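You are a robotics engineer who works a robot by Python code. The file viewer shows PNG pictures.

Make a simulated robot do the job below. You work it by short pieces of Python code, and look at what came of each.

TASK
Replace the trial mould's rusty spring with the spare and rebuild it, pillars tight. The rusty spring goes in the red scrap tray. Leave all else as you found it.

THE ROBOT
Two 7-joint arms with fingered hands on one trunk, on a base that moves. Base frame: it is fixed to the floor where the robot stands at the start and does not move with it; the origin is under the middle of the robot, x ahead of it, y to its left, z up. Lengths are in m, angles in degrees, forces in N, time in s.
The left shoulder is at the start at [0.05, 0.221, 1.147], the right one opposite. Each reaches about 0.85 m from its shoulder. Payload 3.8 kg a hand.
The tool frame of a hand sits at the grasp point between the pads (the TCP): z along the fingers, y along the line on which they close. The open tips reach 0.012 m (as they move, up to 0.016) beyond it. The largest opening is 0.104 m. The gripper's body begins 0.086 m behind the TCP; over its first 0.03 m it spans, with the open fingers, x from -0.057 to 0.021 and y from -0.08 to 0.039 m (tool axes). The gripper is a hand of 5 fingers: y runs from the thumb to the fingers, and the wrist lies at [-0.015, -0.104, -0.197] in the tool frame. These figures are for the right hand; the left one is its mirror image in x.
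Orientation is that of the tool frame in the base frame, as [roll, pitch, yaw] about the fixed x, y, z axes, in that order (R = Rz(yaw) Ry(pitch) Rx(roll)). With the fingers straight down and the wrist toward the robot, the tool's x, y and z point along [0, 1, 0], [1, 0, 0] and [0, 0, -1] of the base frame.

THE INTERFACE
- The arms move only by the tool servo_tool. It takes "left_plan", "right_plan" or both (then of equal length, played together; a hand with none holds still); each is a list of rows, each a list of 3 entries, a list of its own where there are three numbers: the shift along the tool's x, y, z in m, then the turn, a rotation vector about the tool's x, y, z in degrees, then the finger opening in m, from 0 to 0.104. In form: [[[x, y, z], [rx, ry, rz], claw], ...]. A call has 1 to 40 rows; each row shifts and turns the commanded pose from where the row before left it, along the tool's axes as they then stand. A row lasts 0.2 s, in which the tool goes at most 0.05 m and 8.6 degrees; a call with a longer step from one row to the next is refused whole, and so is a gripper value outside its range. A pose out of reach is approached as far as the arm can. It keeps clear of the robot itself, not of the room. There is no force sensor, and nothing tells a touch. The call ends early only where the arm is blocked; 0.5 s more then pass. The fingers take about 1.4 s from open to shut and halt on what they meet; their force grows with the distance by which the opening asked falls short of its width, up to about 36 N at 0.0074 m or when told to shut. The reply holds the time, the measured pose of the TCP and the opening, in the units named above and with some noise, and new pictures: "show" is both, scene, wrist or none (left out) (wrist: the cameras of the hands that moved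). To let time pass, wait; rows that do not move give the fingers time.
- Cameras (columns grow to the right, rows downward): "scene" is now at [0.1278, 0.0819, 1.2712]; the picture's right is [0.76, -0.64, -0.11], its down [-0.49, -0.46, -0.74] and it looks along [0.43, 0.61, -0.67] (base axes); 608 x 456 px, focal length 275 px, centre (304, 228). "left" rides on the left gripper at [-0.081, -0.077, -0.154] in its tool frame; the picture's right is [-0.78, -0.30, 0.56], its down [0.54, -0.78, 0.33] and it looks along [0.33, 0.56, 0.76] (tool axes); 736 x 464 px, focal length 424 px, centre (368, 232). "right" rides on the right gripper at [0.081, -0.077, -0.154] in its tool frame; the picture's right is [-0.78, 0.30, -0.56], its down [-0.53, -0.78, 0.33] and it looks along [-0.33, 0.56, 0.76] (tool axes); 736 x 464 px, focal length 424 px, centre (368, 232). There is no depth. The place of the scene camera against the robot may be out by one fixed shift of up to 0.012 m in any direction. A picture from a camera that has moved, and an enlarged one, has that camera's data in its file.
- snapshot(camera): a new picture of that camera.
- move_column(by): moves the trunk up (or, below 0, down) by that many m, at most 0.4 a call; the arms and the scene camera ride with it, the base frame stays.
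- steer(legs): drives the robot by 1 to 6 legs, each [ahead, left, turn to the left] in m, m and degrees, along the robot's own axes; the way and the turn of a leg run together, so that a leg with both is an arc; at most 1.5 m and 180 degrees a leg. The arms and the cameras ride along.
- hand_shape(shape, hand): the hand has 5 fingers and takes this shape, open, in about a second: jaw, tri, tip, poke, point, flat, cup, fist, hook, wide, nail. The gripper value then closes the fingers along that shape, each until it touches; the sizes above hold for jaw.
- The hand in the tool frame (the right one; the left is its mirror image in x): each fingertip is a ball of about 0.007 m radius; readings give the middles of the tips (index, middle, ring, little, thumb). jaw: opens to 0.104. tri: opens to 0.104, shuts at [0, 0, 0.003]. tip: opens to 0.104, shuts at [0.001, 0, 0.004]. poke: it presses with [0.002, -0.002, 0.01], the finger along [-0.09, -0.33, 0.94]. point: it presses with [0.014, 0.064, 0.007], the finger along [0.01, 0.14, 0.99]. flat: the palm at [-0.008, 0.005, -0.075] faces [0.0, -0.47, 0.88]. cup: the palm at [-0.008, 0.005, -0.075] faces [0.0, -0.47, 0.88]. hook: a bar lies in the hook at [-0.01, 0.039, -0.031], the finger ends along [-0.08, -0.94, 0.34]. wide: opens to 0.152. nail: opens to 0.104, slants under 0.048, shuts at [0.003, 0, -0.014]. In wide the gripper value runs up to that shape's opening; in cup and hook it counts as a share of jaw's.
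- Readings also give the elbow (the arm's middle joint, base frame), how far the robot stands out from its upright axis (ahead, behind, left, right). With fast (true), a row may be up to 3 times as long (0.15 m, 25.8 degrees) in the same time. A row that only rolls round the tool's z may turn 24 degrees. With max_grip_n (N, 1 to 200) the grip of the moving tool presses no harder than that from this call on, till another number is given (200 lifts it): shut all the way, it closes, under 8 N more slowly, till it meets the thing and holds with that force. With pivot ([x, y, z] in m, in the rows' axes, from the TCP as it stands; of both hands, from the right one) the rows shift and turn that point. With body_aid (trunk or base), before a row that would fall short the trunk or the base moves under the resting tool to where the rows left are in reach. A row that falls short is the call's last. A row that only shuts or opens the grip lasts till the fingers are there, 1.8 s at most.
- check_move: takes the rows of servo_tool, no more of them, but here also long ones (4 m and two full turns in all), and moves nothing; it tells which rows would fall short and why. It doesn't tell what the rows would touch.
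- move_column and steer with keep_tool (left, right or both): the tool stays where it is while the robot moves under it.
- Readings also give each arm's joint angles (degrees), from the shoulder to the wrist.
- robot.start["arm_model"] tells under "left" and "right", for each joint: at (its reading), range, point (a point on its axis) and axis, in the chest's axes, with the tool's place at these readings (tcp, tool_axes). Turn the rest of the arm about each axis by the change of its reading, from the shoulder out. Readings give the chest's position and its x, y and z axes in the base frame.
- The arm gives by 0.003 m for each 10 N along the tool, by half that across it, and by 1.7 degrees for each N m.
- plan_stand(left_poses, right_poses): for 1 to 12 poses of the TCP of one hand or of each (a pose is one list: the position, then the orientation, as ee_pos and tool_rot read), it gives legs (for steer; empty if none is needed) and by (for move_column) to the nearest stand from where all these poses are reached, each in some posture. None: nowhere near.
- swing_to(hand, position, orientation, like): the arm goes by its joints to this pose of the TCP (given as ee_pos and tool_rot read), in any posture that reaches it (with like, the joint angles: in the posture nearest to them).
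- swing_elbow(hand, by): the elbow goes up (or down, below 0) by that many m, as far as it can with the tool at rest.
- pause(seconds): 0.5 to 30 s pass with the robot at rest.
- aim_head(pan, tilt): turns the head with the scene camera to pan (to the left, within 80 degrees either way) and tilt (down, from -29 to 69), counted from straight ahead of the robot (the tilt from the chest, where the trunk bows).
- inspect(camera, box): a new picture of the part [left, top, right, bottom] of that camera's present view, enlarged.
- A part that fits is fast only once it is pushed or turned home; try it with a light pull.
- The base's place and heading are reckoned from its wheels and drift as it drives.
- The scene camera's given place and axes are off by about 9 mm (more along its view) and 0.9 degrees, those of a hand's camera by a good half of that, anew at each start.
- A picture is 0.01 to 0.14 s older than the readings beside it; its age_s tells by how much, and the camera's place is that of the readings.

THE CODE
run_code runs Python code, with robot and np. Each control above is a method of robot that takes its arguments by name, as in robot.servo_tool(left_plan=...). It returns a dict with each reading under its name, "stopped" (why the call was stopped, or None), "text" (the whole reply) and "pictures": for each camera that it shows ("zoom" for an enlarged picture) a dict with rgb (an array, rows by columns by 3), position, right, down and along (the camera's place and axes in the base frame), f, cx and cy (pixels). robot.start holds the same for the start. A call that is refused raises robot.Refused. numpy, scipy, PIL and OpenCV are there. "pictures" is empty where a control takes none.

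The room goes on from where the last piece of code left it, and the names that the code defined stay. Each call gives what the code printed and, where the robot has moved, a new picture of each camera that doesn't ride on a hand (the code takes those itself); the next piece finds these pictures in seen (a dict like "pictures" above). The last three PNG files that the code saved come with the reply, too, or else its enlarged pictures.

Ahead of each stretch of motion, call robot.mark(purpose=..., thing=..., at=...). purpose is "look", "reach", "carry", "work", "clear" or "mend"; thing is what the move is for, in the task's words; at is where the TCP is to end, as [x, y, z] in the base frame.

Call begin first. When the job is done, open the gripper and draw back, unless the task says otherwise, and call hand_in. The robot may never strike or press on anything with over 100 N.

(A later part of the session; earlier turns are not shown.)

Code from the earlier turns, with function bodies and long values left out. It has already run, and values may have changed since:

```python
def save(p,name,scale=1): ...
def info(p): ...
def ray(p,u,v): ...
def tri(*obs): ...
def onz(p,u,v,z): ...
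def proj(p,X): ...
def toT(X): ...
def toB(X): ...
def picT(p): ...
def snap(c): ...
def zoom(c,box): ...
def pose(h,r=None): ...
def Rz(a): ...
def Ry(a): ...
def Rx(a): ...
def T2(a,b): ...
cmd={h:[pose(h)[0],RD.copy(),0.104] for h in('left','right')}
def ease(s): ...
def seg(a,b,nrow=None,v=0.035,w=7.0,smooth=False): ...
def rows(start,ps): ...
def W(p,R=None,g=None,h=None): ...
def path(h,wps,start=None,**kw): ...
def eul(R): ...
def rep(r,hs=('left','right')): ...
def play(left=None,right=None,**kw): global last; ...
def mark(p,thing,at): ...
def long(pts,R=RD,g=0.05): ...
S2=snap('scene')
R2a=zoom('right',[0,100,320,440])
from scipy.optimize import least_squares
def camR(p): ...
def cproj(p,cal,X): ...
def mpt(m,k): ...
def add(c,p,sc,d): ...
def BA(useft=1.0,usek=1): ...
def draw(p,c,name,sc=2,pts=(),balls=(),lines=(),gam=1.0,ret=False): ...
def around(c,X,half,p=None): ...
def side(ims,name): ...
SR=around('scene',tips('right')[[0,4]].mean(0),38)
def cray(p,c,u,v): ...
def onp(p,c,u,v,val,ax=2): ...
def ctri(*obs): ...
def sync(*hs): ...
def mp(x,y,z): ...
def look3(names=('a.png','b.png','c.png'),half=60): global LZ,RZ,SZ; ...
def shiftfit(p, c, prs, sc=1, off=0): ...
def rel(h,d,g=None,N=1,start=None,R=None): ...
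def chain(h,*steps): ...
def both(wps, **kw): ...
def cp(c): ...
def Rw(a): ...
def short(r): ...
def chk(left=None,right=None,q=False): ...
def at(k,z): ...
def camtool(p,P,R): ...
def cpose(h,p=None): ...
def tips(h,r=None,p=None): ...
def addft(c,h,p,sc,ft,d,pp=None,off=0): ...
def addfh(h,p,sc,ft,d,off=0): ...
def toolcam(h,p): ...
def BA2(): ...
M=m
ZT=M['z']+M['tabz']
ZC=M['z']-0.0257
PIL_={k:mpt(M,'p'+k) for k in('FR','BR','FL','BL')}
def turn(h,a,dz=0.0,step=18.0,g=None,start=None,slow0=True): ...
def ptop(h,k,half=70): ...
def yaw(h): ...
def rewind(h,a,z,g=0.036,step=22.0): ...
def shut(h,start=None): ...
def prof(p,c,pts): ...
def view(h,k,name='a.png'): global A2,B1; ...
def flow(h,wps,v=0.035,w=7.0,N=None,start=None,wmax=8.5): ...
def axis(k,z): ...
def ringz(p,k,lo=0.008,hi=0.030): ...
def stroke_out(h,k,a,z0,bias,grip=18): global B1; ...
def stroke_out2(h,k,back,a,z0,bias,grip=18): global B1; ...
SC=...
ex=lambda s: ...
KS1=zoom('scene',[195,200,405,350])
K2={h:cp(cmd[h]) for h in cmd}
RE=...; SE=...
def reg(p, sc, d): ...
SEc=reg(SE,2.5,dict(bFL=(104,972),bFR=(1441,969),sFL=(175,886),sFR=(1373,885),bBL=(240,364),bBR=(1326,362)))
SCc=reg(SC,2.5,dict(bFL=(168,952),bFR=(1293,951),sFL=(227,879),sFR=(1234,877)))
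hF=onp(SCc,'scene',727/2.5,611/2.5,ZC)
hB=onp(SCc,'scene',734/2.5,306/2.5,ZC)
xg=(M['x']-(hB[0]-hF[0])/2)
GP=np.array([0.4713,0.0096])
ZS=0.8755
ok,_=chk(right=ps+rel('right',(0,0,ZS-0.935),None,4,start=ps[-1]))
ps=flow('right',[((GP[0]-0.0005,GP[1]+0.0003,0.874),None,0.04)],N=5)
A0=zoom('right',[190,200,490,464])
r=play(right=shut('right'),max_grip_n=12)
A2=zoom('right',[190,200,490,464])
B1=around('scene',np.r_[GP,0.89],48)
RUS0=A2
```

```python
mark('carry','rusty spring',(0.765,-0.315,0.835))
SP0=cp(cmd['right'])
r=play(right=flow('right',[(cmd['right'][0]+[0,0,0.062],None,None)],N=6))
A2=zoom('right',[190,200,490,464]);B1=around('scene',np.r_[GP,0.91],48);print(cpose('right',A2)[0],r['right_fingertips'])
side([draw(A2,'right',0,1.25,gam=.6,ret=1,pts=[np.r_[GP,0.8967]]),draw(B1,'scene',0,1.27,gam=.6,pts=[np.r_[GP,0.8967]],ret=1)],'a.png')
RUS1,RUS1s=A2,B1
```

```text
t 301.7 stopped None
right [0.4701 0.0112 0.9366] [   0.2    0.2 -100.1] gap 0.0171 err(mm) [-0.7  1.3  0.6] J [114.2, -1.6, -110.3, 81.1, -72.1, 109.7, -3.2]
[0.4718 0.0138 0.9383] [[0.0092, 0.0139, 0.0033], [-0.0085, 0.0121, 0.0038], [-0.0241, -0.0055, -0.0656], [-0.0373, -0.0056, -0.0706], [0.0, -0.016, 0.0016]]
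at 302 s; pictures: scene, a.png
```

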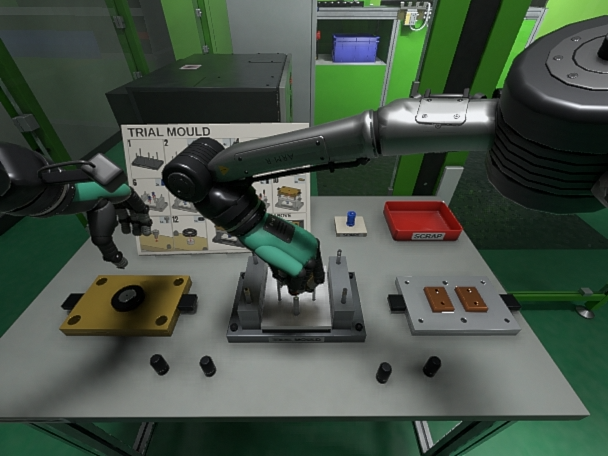

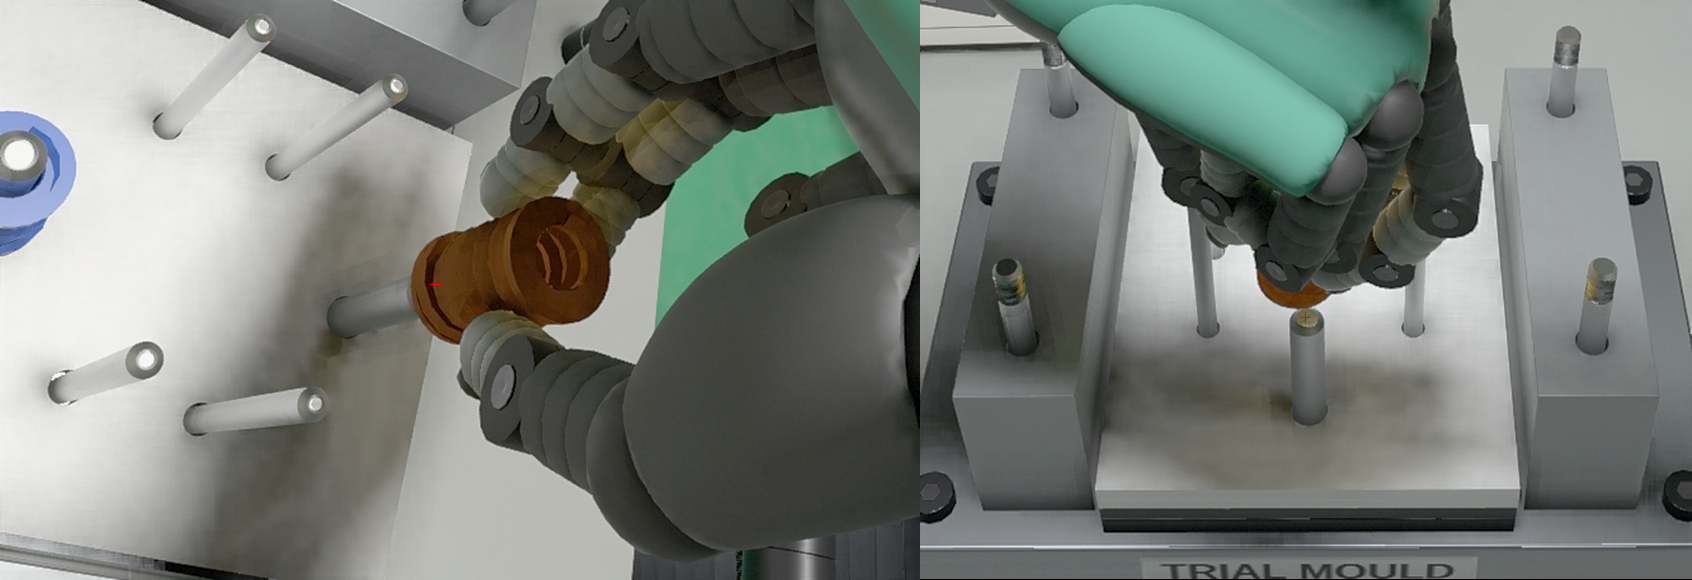

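```python
p0=cmd['right'][0];TR=np.array([0.768,-0.318])
ps=flow('right',[(p0+[0,0,0.03],Rw(-98),None),((0.53,-0.10,0.985),Rw(-65),None),((0.72,-0.29,0.94),Rw(-12),None),((*TR,0.885),Rw(0),None),((*TR,0.848),Rw(0),None)],v=0.042,w=8)
ok,_=chk(right=ps+rel('right',(0,0,-0.016),None,2,start=ps[-1]))
if ok:
    r=play(right=ps)
    A2=snap('right');B1=around('scene',np.r_[TR,0.83],38);print(cpose('right',A2)[0],r['right_fingertips'])
    side([draw(A2,'right',0,1.25,gam=.7,ret=1,pts=[np.r_[TR,ZT+.003]]),draw(B1,'scene',0,1.27,gam=.7,pts=[np.r_[TR,ZT+.003]],ret=1)],'a.png')
```

```text
every row is in reach
t 305.7 stopped None
right [ 0.7688 -0.3193  0.8485] [-0.2  0.   0. ] gap 0.0153 err(mm) [ 0.8 -1.3  0.5] J [97.5, 34.5, -112.8, 47.1, -84.8, 36.8, -163.1]
[ 0.7701 -0.3187  0.8485] [[0.0085, 0.0144, 0.0043], [-0.0085, 0.0121, 0.0038], [-0.0248, -0.0038, -0.0662], [-0.0372, -0.005, -0.0711], [0.0001, -0.0158, 0.0029]]
at 306 s; pictures: scene, a.png
```

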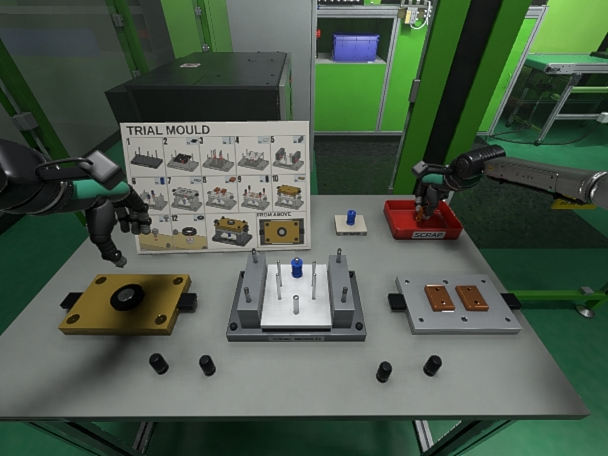

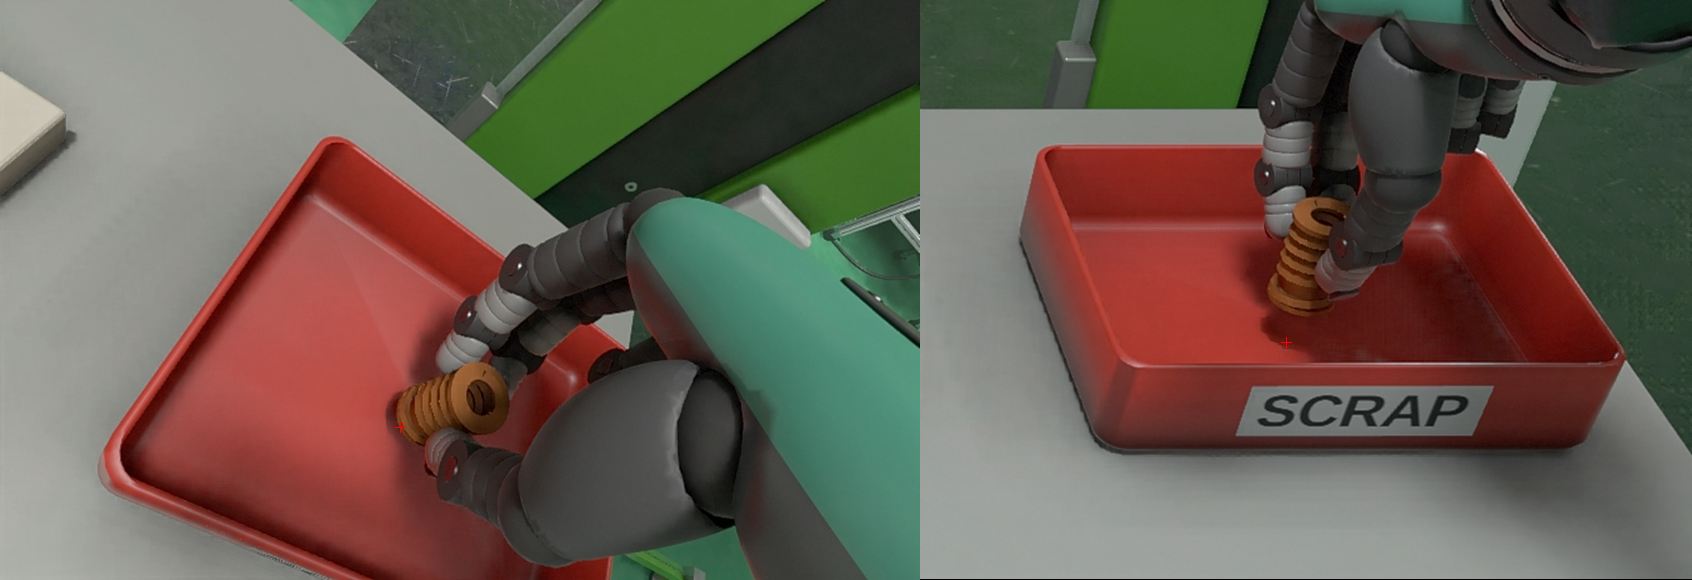

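```python
r=play(right=chain('right',((0,0,-0.011),None,1),((0,0,-0.0058),None,2)))
mark('clear','rusty spring',(*TR,0.90))
r=play(right=chain('right',((0,0,0.0008),0.024,1),((0,0,0),0.034,1),((0,0,0),0.042,1)))
SPR=np.array([0.766,-0.131])
mark('reach','spare spring',(*SPR,0.844))
p0=cmd['right'][0]
ps=flow('right',[(p0+[0,0,0.05],None,None),((0.767,-0.23,0.91),Rw(0),None),((*SPR,0.905),Rw(0),None),((*SPR,0.885),Rw(0),None)],v=0.04)
ok,_=chk(right=ps+rel('right',(0,0,-0.045),None,2,start=ps[-1]))
if ok:
    r=play(right=ps)
    A2=zoom('right',[190,200,490,464]);B1=around('scene',np.r_[SPR,0.85],38);print(cpose('right',A2)[0],r['right_fingertips'])
    side([draw(A2,'right',0,1.25,gam=.7,ret=1,pts=[np.r_[SPR,.8533]]),draw(B1,'scene',0,1.27,gam=.7,pts=[np.r_[SPR,.8533]],ret=1)],'a.png')
```

```text
t 306.7 stopped None
right [ 0.7688 -0.3178  0.8342] [-0.2 -0.1  0. ] gap 0.0154 err(mm) [0.8 0.2 3. ] J [96.0, 34.0, -112.9, 46.6, -85.2, 35.4, -162.7]
t 308.9 stopped None
right [ 0.7689 -0.3179  0.834 ] [-0.2 -0.1  0. ] gap 0.0398 err(mm) [0.9 0.1 2. ] J [95.9, 33.9, -112.8, 46.4, -85.1, 35.4, -162.8]
every row is in reach
t 311.1 stopped None
right [ 0.7661 -0.1307  0.8872] [-0.1 -0.1 -0.1] gap 0.0403 err(mm) [0.1 0.3 2.2] J [105.9, 18.9, -118.5, 55.9, -96.2, 44.0, -132.9]
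[ 0.7658 -0.1302  0.8865] [[0.009, 0.0282, 0.0041], [-0.0081, 0.0289, 0.0032], [-0.0246, -0.0071, -0.056], [-0.0363, -0.0076, -0.0614], [-0.0005, -0.0277, 0.0029]]
at 311 s; pictures: scene, a.png
```

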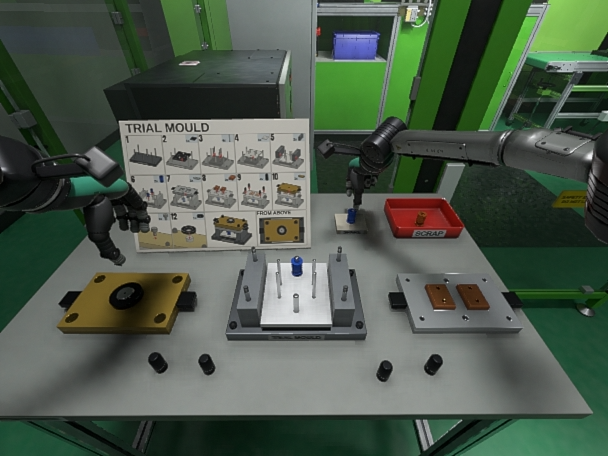

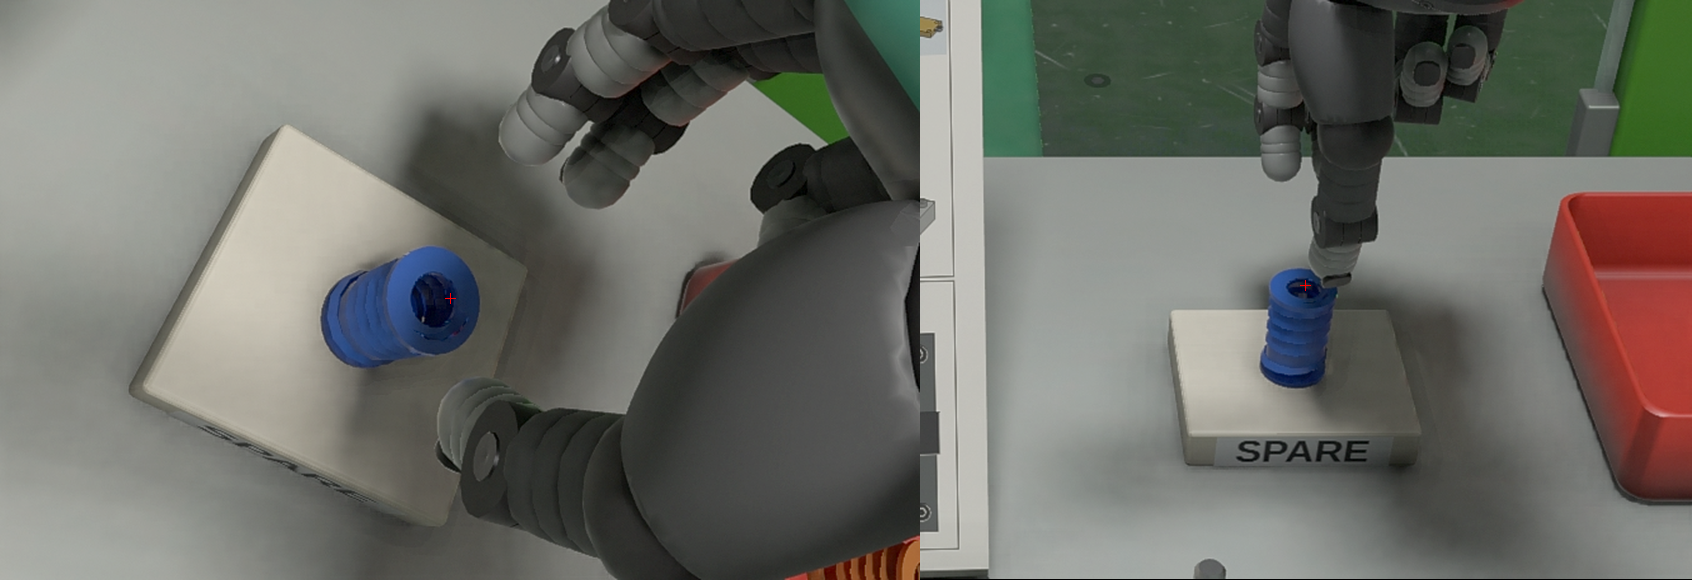

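```python
print(ctri((A2,'right',432/1.25,300/1.25),(B1,'scene',382/1.27,288/1.27)))
print(ctri((A2,'right',432/1.25,300/1.25),(B1,'scene',382/1.27,288/1.27),(R2a,'right',987/2,69/2),(SR,'scene',(1111-912)/1.5,234/1.5)))
for z in(0.848,0.850,0.852,0.854):print(z,onp(A2,'right',432/1.25,300/1.25,z),onp(B1,'scene',382/1.27,288/1.27,z))
print('block corner',ctri((A2,'right',143/1.25,388/1.25),(B1,'scene',(1184-920)/1.27,432/1.27)),'foot',ctri((A2,'right',129/1.25,394/1.25),(B1,'scene',(1185-920)/1.27,464/1.27)))
print('foot on table',onp(A2,'right',129/1.25,394/1.25,ZT),onp(B1,'scene',(1185-920)/1.27,464/1.27,ZT))
f0=onp(B1,'scene',(1185-920)/1.27,464/1.27,ZT);print('block top',onp(B1,'scene',(1184-920)/1.27,432/1.27,f0[0],0))
```

```text
(array([ 0.7643, -0.1285,  0.8529]), [0.0012, 0.0012])
(array([ 0.7646, -0.1296,  0.853 ]), [0.0023, 0.0003, 0.0011, 0.001])
0.848 [ 0.7657 -0.1294  0.848 ] [ 0.7717 -0.1312  0.848 ]
0.85 [ 0.765  -0.1285  0.85  ] [ 0.769  -0.1306  0.85  ]
0.852 [ 0.7642 -0.1276  0.852 ] [ 0.7664 -0.13    0.852 ]
0.854 [ 0.7635 -0.1267  0.854 ] [ 0.7637 -0.1294  0.854 ]
block corner (array([ 0.7303, -0.0889,  0.8182]), [0.0002, 0.0002]) foot (array([ 0.7302, -0.09  ,  0.8036]), [0.0006, 0.0006])
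foot on table [ 0.7305 -0.0897  0.8017] [ 0.7325 -0.091   0.8017]
block top [ 0.7325 -0.0895  0.8162]
at 311 s; pictures: none, as the robot has not moved
```

```python
SPR=np.array([0.7648,-0.1292])
r=play(right=flow('right',[((*SPR,0.8413),None,0.04)],N=4))
A0=zoom('right',[190,200,490,464])
side([draw(A0,'right',0,1.25,gam=.7,ret=1),draw(RUS0,'right',0,1.25,gam=.6,ret=1)],'a.png')
```

```text
t 312.3 stopped None
right [ 0.7639 -0.1297  0.8445] [ 0.  -0.2  0.1] gap 0.0407 err(mm) [-0.9 -0.5  3.2] J [101.6, 17.3, -119.7, 53.4, -98.6, 40.4, -130.8]
at 312 s; pictures: scene, a.png
```

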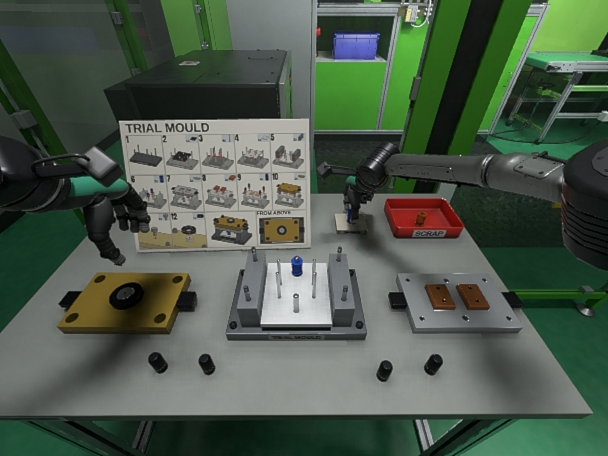

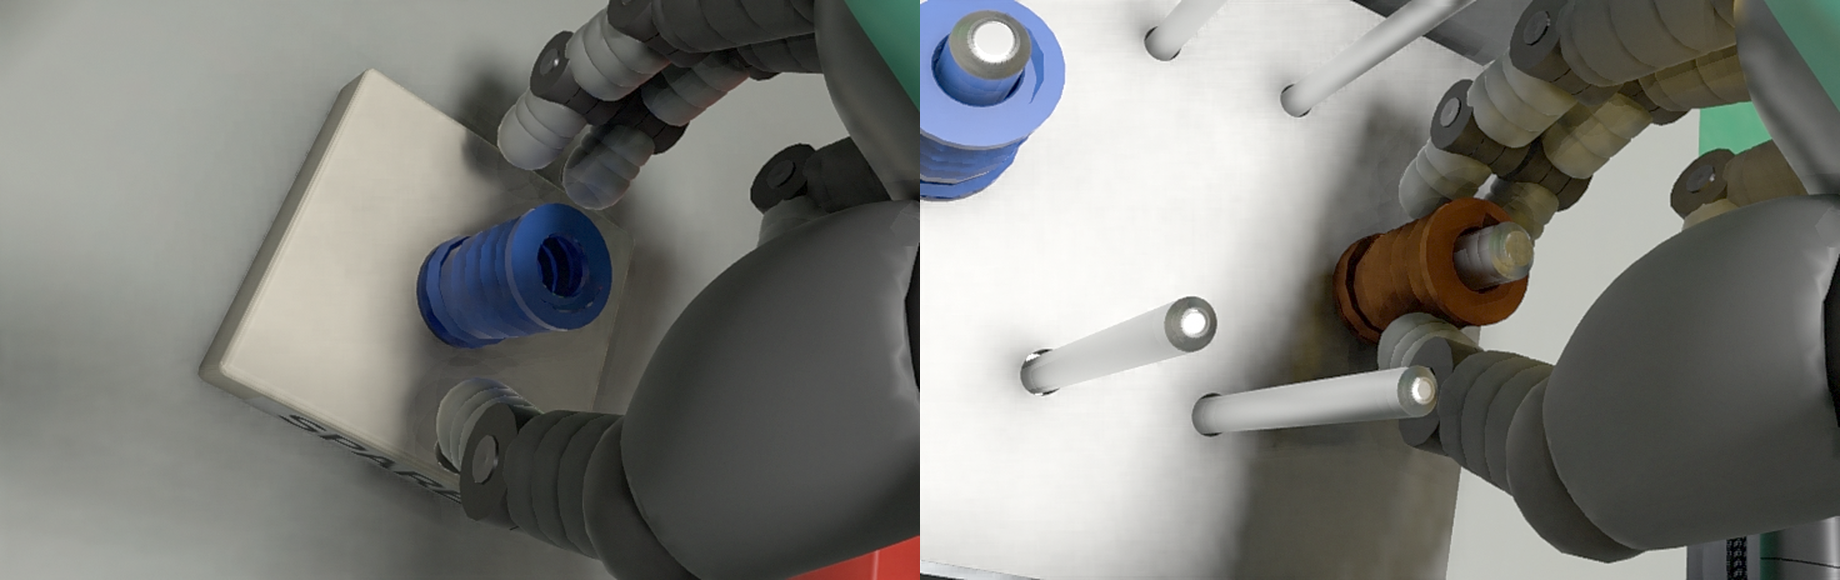

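```python
ps=shut('right')
r=play(right=ps,max_grip_n=12)
mark('carry','spare spring',(*GP,0.875))
r=play(right=flow('right',[(cmd['right'][0]+[0,0,0.055],None,None)],N=6))
A2=zoom('right',[190,200,490,464]);B1=around('scene',np.r_[SPR,0.86],38);print(cpose('right',A2)[0],r['right_fingertips'])
side([draw(A2,'right',0,1.25,gam=.7,ret=1),draw(B1,'scene',0,1.27,gam=.7,ret=1)],'a.png')
```

```text
t 313.8 stopped None
right [ 0.764  -0.1302  0.8443] [-0.1 -0.1 -0.1] gap 0.0166 err(mm) [-0.8 -1.   3. ] J [101.6, 17.3, -119.7, 53.4, -98.6, 40.4, -130.8]
t 315.5 stopped None
right [ 0.7649 -0.1291  0.8994] [-0.  -0.1 -0.1] gap 0.0159 err(mm) [0.1 0.1 3.1] J [107.4, 18.8, -119.0, 56.6, -95.2, 44.7, -132.9]
[ 0.7644 -0.129   0.899 ] [[0.0091, 0.0131, 0.0038], [-0.009, 0.0141, 0.0048], [-0.0255, -0.0051, -0.0651], [-0.0366, -0.005, -0.0714], [0.0005, -0.0161, 0.0031]]
at 316 s; pictures: scene, a.png
```

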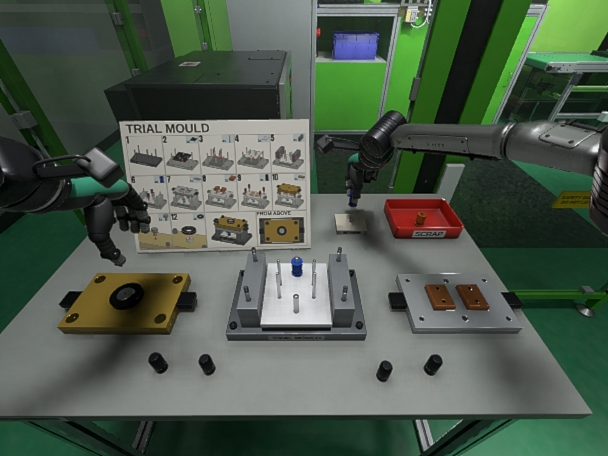

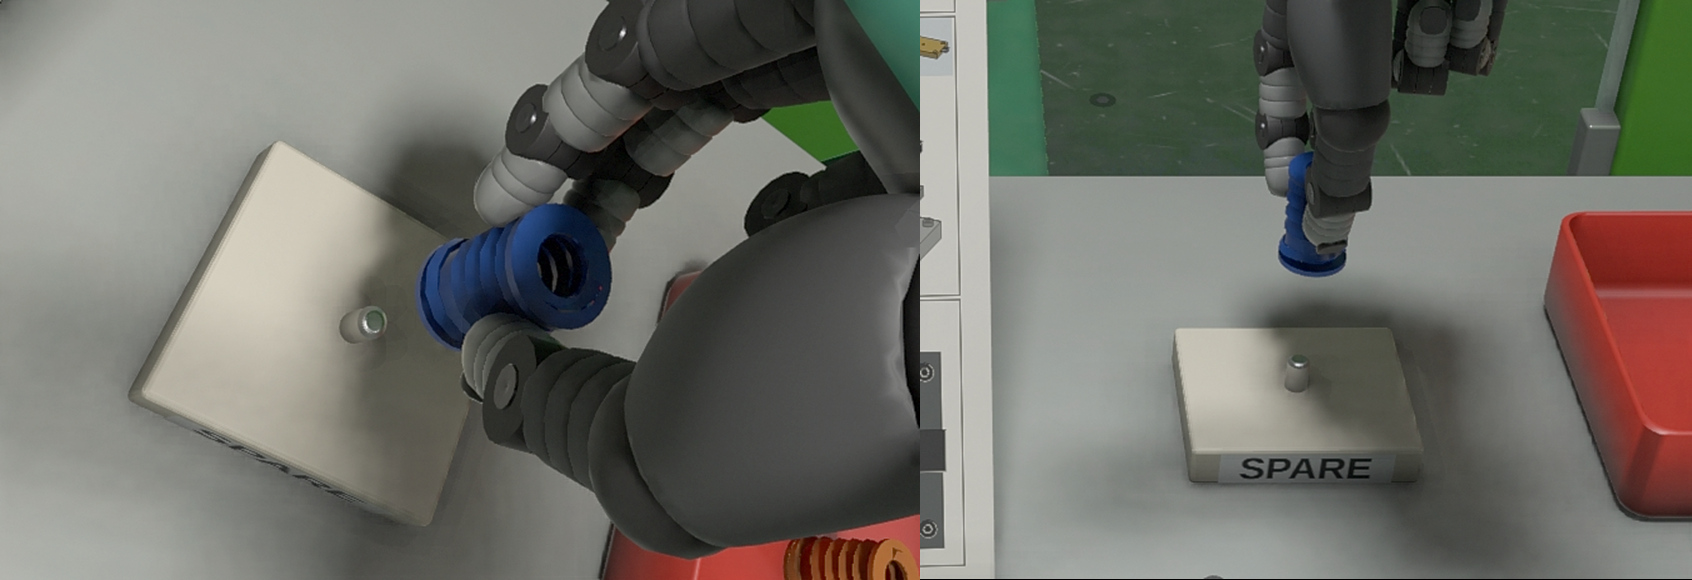

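```python
p0=cmd['right'][0]
ps=flow('right',[((0.70,-0.125,0.965),Rw(-20),None),((0.56,-0.07,0.99),Rw(-65),None),((0.478,0.003,0.975),Rw(-95),None),((*GP,0.95),Rw(-100),None),((*GP,0.93),Rw(-100),None)],v=0.038,w=8)
ok,_=chk(right=ps)
if ok:
    r=play(right=ps)
    A2=zoom('right',[260,230,460,400]);B1=around('scene',np.r_[GP,0.90],38);print(cpose('right',A2)[0],r['right_fingertips'])
    draw(A2,'right','a.png',2,gam=.6,pts=[np.r_[GP,0.8967]]);draw(B1,'scene','b.png',2,gam=.6,pts=[np.r_[GP,0.8967]])
```

```text
every row is in reach
t 319.2 stopped None
right [0.4708 0.0065 0.9327] [   0.5    0.1 -100. ] gap 0.0158 err(mm) [-0.5 -3.1  2.7] J [117.6, -1.7, -113.2, 82.8, -69.1, 107.2, -3.4]
[0.4699 0.0083 0.9328] [[0.0091, 0.0131, 0.0038], [-0.009, 0.0141, 0.0048], [-0.0249, -0.0035, -0.0649], [-0.0366, -0.005, -0.0714], [0.0005, -0.0161, 0.0031]]
at 319 s; pictures: scene, a.png, b.png
```

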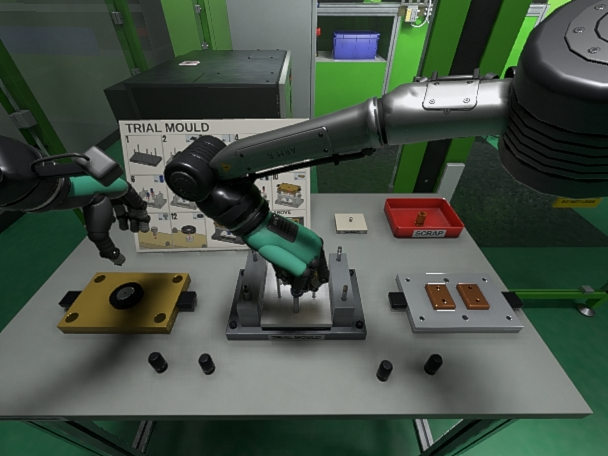

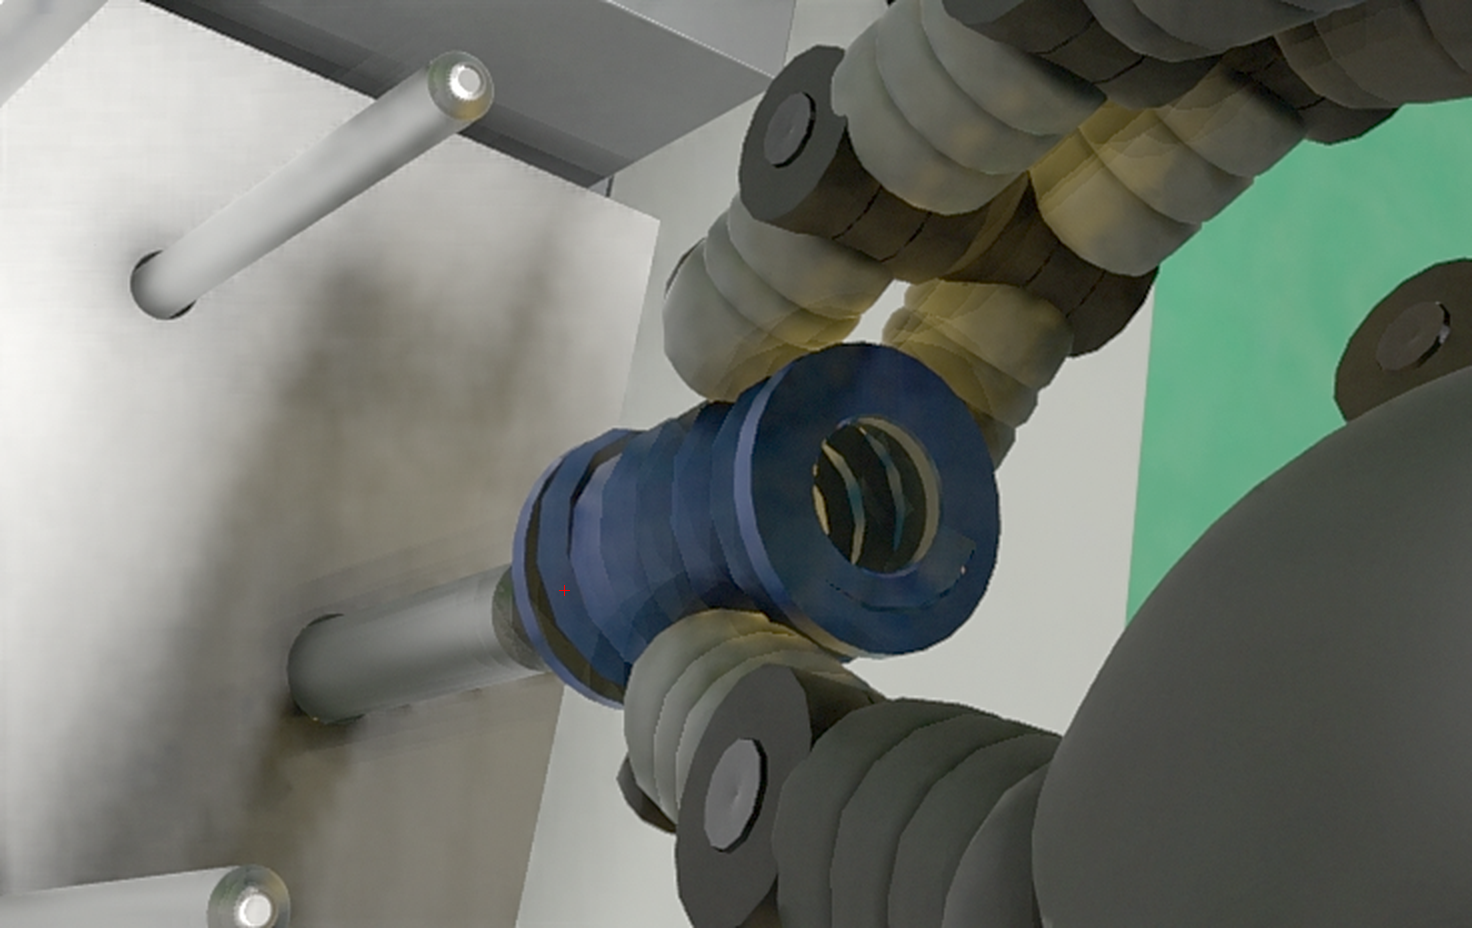

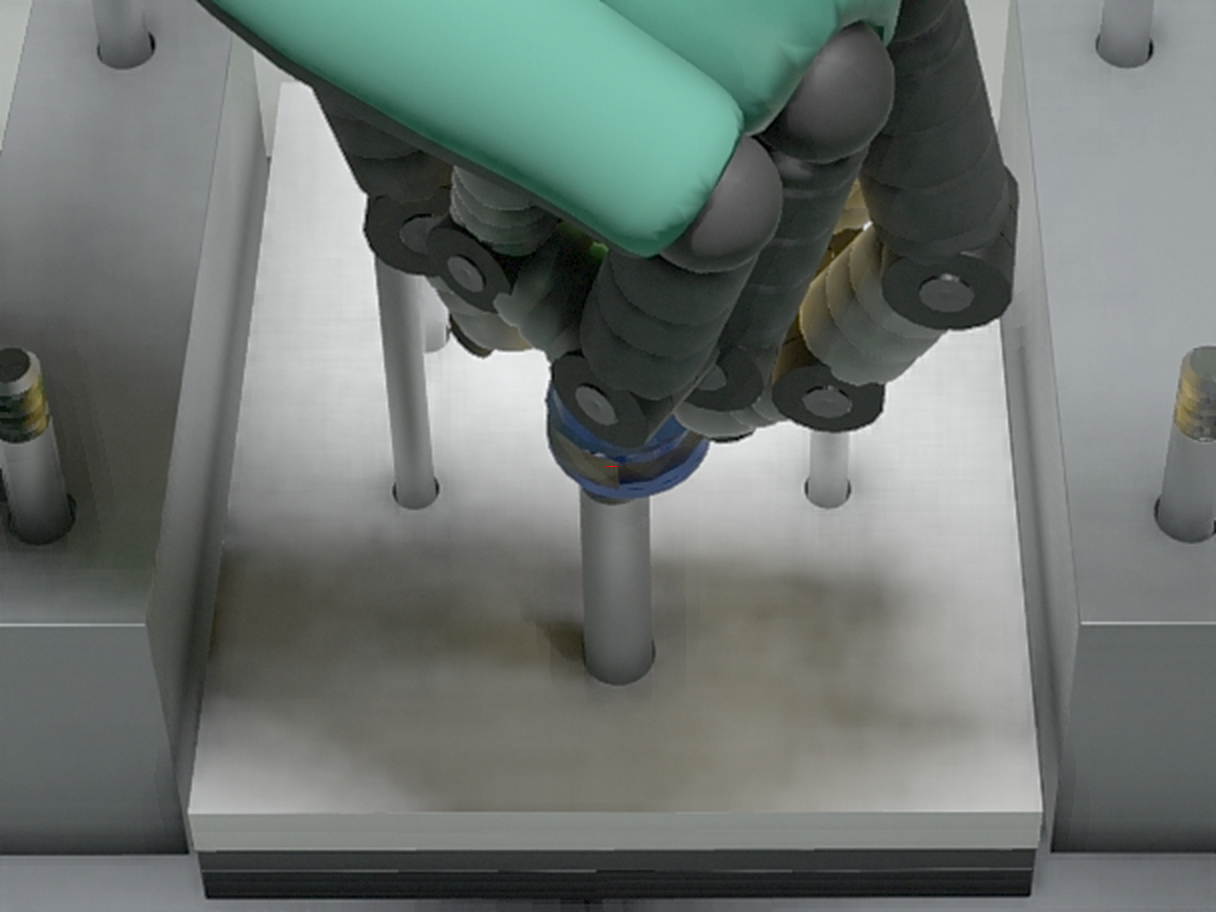

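```python
eb=onp(SEc,'scene',938/2.5,626/2.5,0.5004,0);print('ej base',eb);ZE=eb[2]
ebl=onp(SEc,'scene',613/2.5,626/2.5,ZE);print(ebl)
ecr=onp(SEc,'scene',1107/2.5,878/2.5,ZE);ecl=onp(SEc,'scene',438/2.5,880/2.5,ZE);print(ecr,ecl)
def regp(p,c,prs,sc):
    sh,e=shiftfit(p,c,prs,sc);print('reg',c,sh,e);q=dict(p);q['position']=p['position']+sh/1000;return q
def circfit(obs,rad,x0,fixz=None):
    # obs: (picture,camera,scale,[(u,v)...]); horizontal circle of known radius
    def f(x):
        z=x[2] if fixz is None else fixz;e=[]
        for p,c,sc,uvs in obs:
            for u,v in uvs:e.append(np.linalg.norm(onp(p,c,u/sc,v/sc,z)[:2]-x[:2])-rad)
        return np.array(e)*1000
    s=least_squares(f,np.array(x0,float),x_scale=0.001);return s.x,np.round(s.fun,2)
Ar=regp(A2,'right',[((0.5004,-0.0218,0.9192),(465,79)),(eb,(166,285)),((0.5004,0.0408,0.9192),(256,909)),((*GP,ZE),(334,668)),(ecr,(659,219))],2)
Br=regp(B1,'scene',[(eb,(828,491)),(ebl,(416,491)),(ecr,(1042,812)),(ecl,(190,812)),((*GP,ZE),(619,653))],2)
x,e=circfit([(Br,'scene',2,[(549,432),(556,462),(580,487),(620,499),(660,493),(690,476),(708,447)]),(Ar,'right',2,[(513,555),(520,510),(545,467),(585,438),(518,605),(540,655),(575,690),(615,708)])],0.0113,(*GP,0.904))
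print(x,e,'offset mm',(x[:2]-GP)*1000)
print('top centre',onp(Ar,'right',876/2,496/2,x[2]+0.0365))
```

```text
ej base [ 0.5004 -0.0223  0.8503]
[0.5005 0.0418 0.8503]
[ 0.446  -0.0513  0.8503] [0.4458 0.0699 0.8503]
reg right [-0.7 -2.2 -1.5] [ 0.3  2.1 -1.3 -1.1 -1.7 -0.9  2.8  1.3  0.9 -1.9]
reg scene [ 0.5  0.4 -0.9] [-0.1 -0.3 -0.9 -0.3  0.4 -0.9  0.7  0.4 -0.2  1.1]
[0.4703 0.0071 0.9063] [-0.08  0.14  0.3   0.15 -0.11 -0.12 -0.33 -0.1   0.11  0.19  0.3  -0.11 -0.07 -0.11 -0.09] offset mm [-0.9755 -2.497 ]
top centre [0.4717 0.0074 0.9428]
at 319 s; pictures: none, as the robot has not moved
```

```python
mark('carry','spare spring',(*GP,0.875))
r=play(right=chain('right',((0.0009,0.0022,-0.003),None,2),((0,0,-0.015),None,4)))
A2=zoom('right',[260,230,460,400]);B1=around('scene',np.r_[GP,0.90],38);print(cpose('right',A2)[0],r['right_fingertips'])
side([draw(A2,'right',0,1.25,gam=.6,ret=1),draw(B1,'scene',0,1.27,gam=.6,ret=1)],'a.png')
```

```text
t 320.9 stopped None
right [0.4725 0.011  0.9139] [  0.4   0.1 -99.9] gap 0.0158 err(mm) [ 0.3 -0.8  1.9] J [113.5, -1.9, -111.8, 81.5, -72.8, 108.0, -2.7]
[0.4716 0.0098 0.9144] [[0.0091, 0.0131, 0.0038], [-0.009, 0.0141, 0.0048], [-0.0249, -0.0035, -0.0649], [-0.0366, -0.005, -0.0714], [0.0005, -0.0161, 0.0031]]
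at 321 s; pictures: scene, a.png
```

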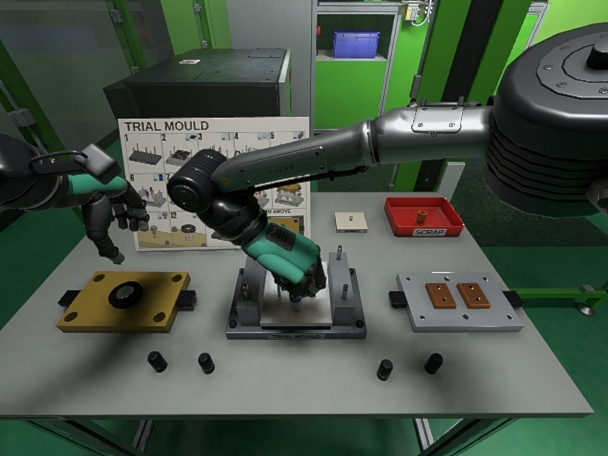

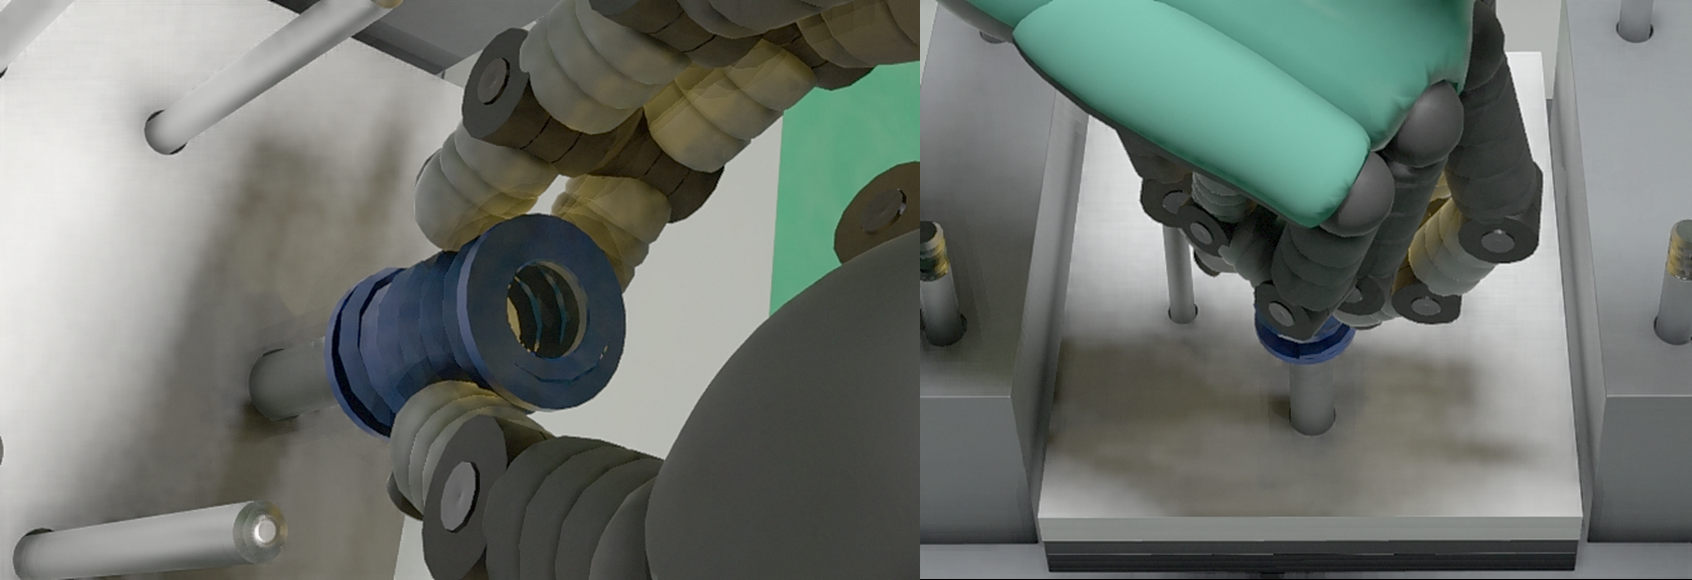

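```python
r=play(right=flow('right',[(cmd['right'][0]+[-0.0004,-0.0003,-0.0385],None,None)],N=6))
A0=zoom('right',[190,200,490,464])
mark('clear','spare spring',(*GP,0.97))
ps=chain('right',((0,0,0.0005),0.026,1),((0,0,0),0.038,1))
p0=ps[-1][0]
ps+=flow('right',[(p0+[0,0,0.065],None,None),((0.475,-0.03,0.985),Rw(-88),None),((0.50,-0.22,0.985),Rw(-40),None),((0.515,-0.42,0.93),Rw(0),0.05)],v=0.04,w=7.5,start=ps[-1])
ok,_=chk(right=ps)
side([draw(A0,'right',0,1.25,gam=.6,ret=1),draw(RUS0,'right',0,1.25,gam=.6,ret=1)],'a.png')
```

```text
t 322.4 stopped None
right [0.472  0.0106 0.8761] [  0.4   0.  -99.8] gap 0.0158 err(mm) [ 0.2 -0.9  2.6] J [106.1, -1.6, -110.1, 80.3, -79.6, 108.4, -1.3]
every row is in reach
at 322 s; pictures: scene, a.png
```

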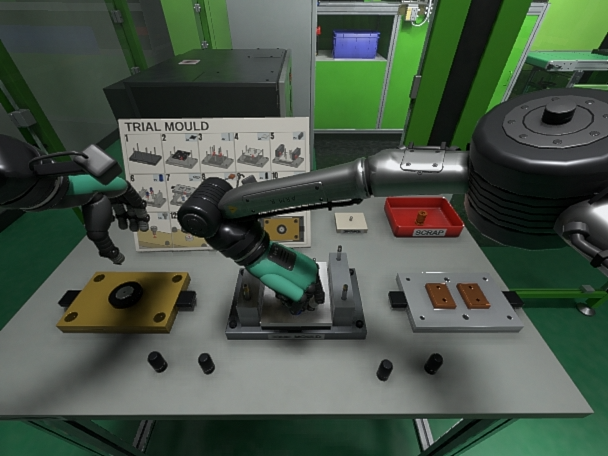

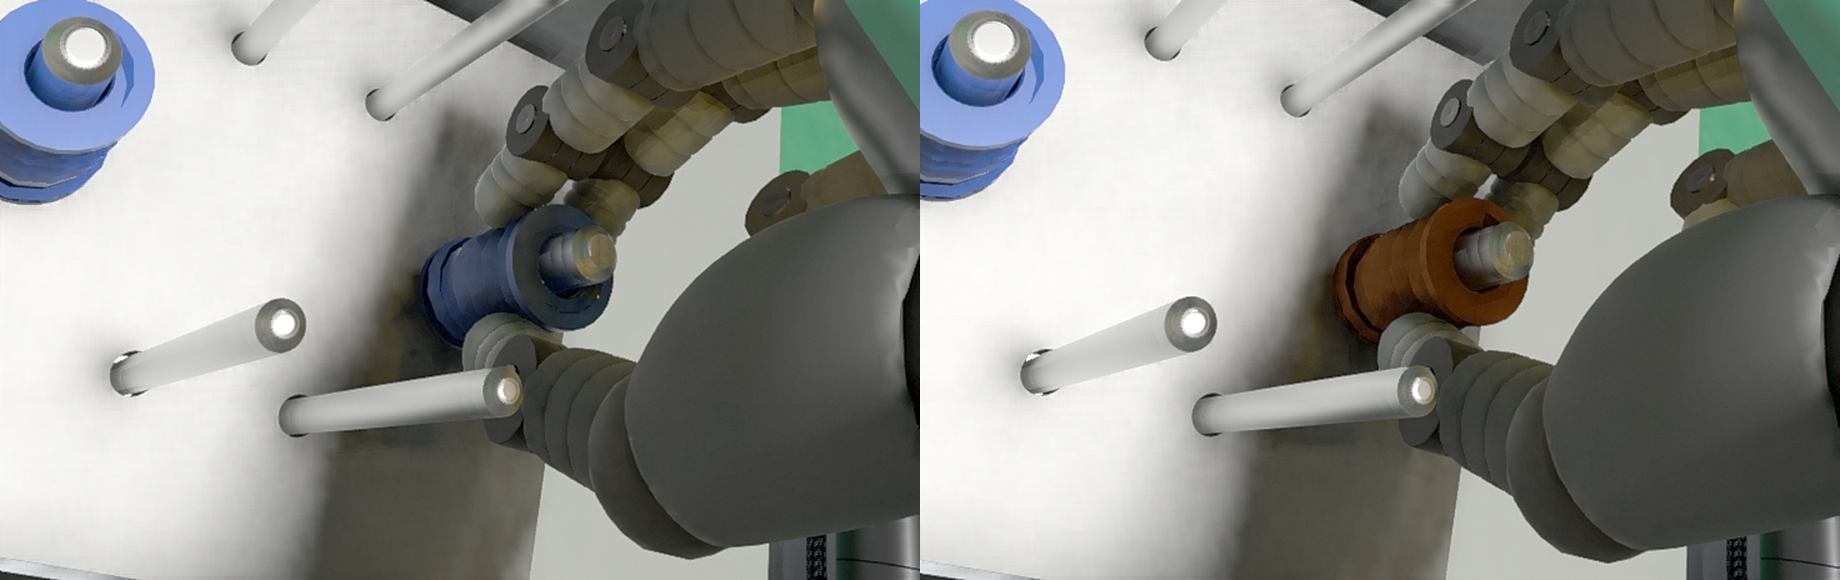

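```python
r=play(right=ps)
mark('reach','core plate of the trial mould',K2['right'][0])
r=robot.hand_shape(shape='jaw',hand='right');last=r;cmd['right'][2]=0.104
SF=zoom('scene',[215,235,375,350]);draw(SF,'scene','a.png',2.5,gam=.7)
SG=zoom('scene',[375,185,545,345]);draw(SG,'scene','b.png',2,gam=.7)
```

```text
t 327.8 stopped None
right [ 0.513  -0.4214  0.9307] [ 0.3 -0.5  0.1] gap 0.0491 err(mm) [-2.  -1.4  0.7] J [130.6, 98.3, -122.3, 115.5, -107.1, 56.2, -157.9]
at 329 s; pictures: scene, a.png, b.png
```

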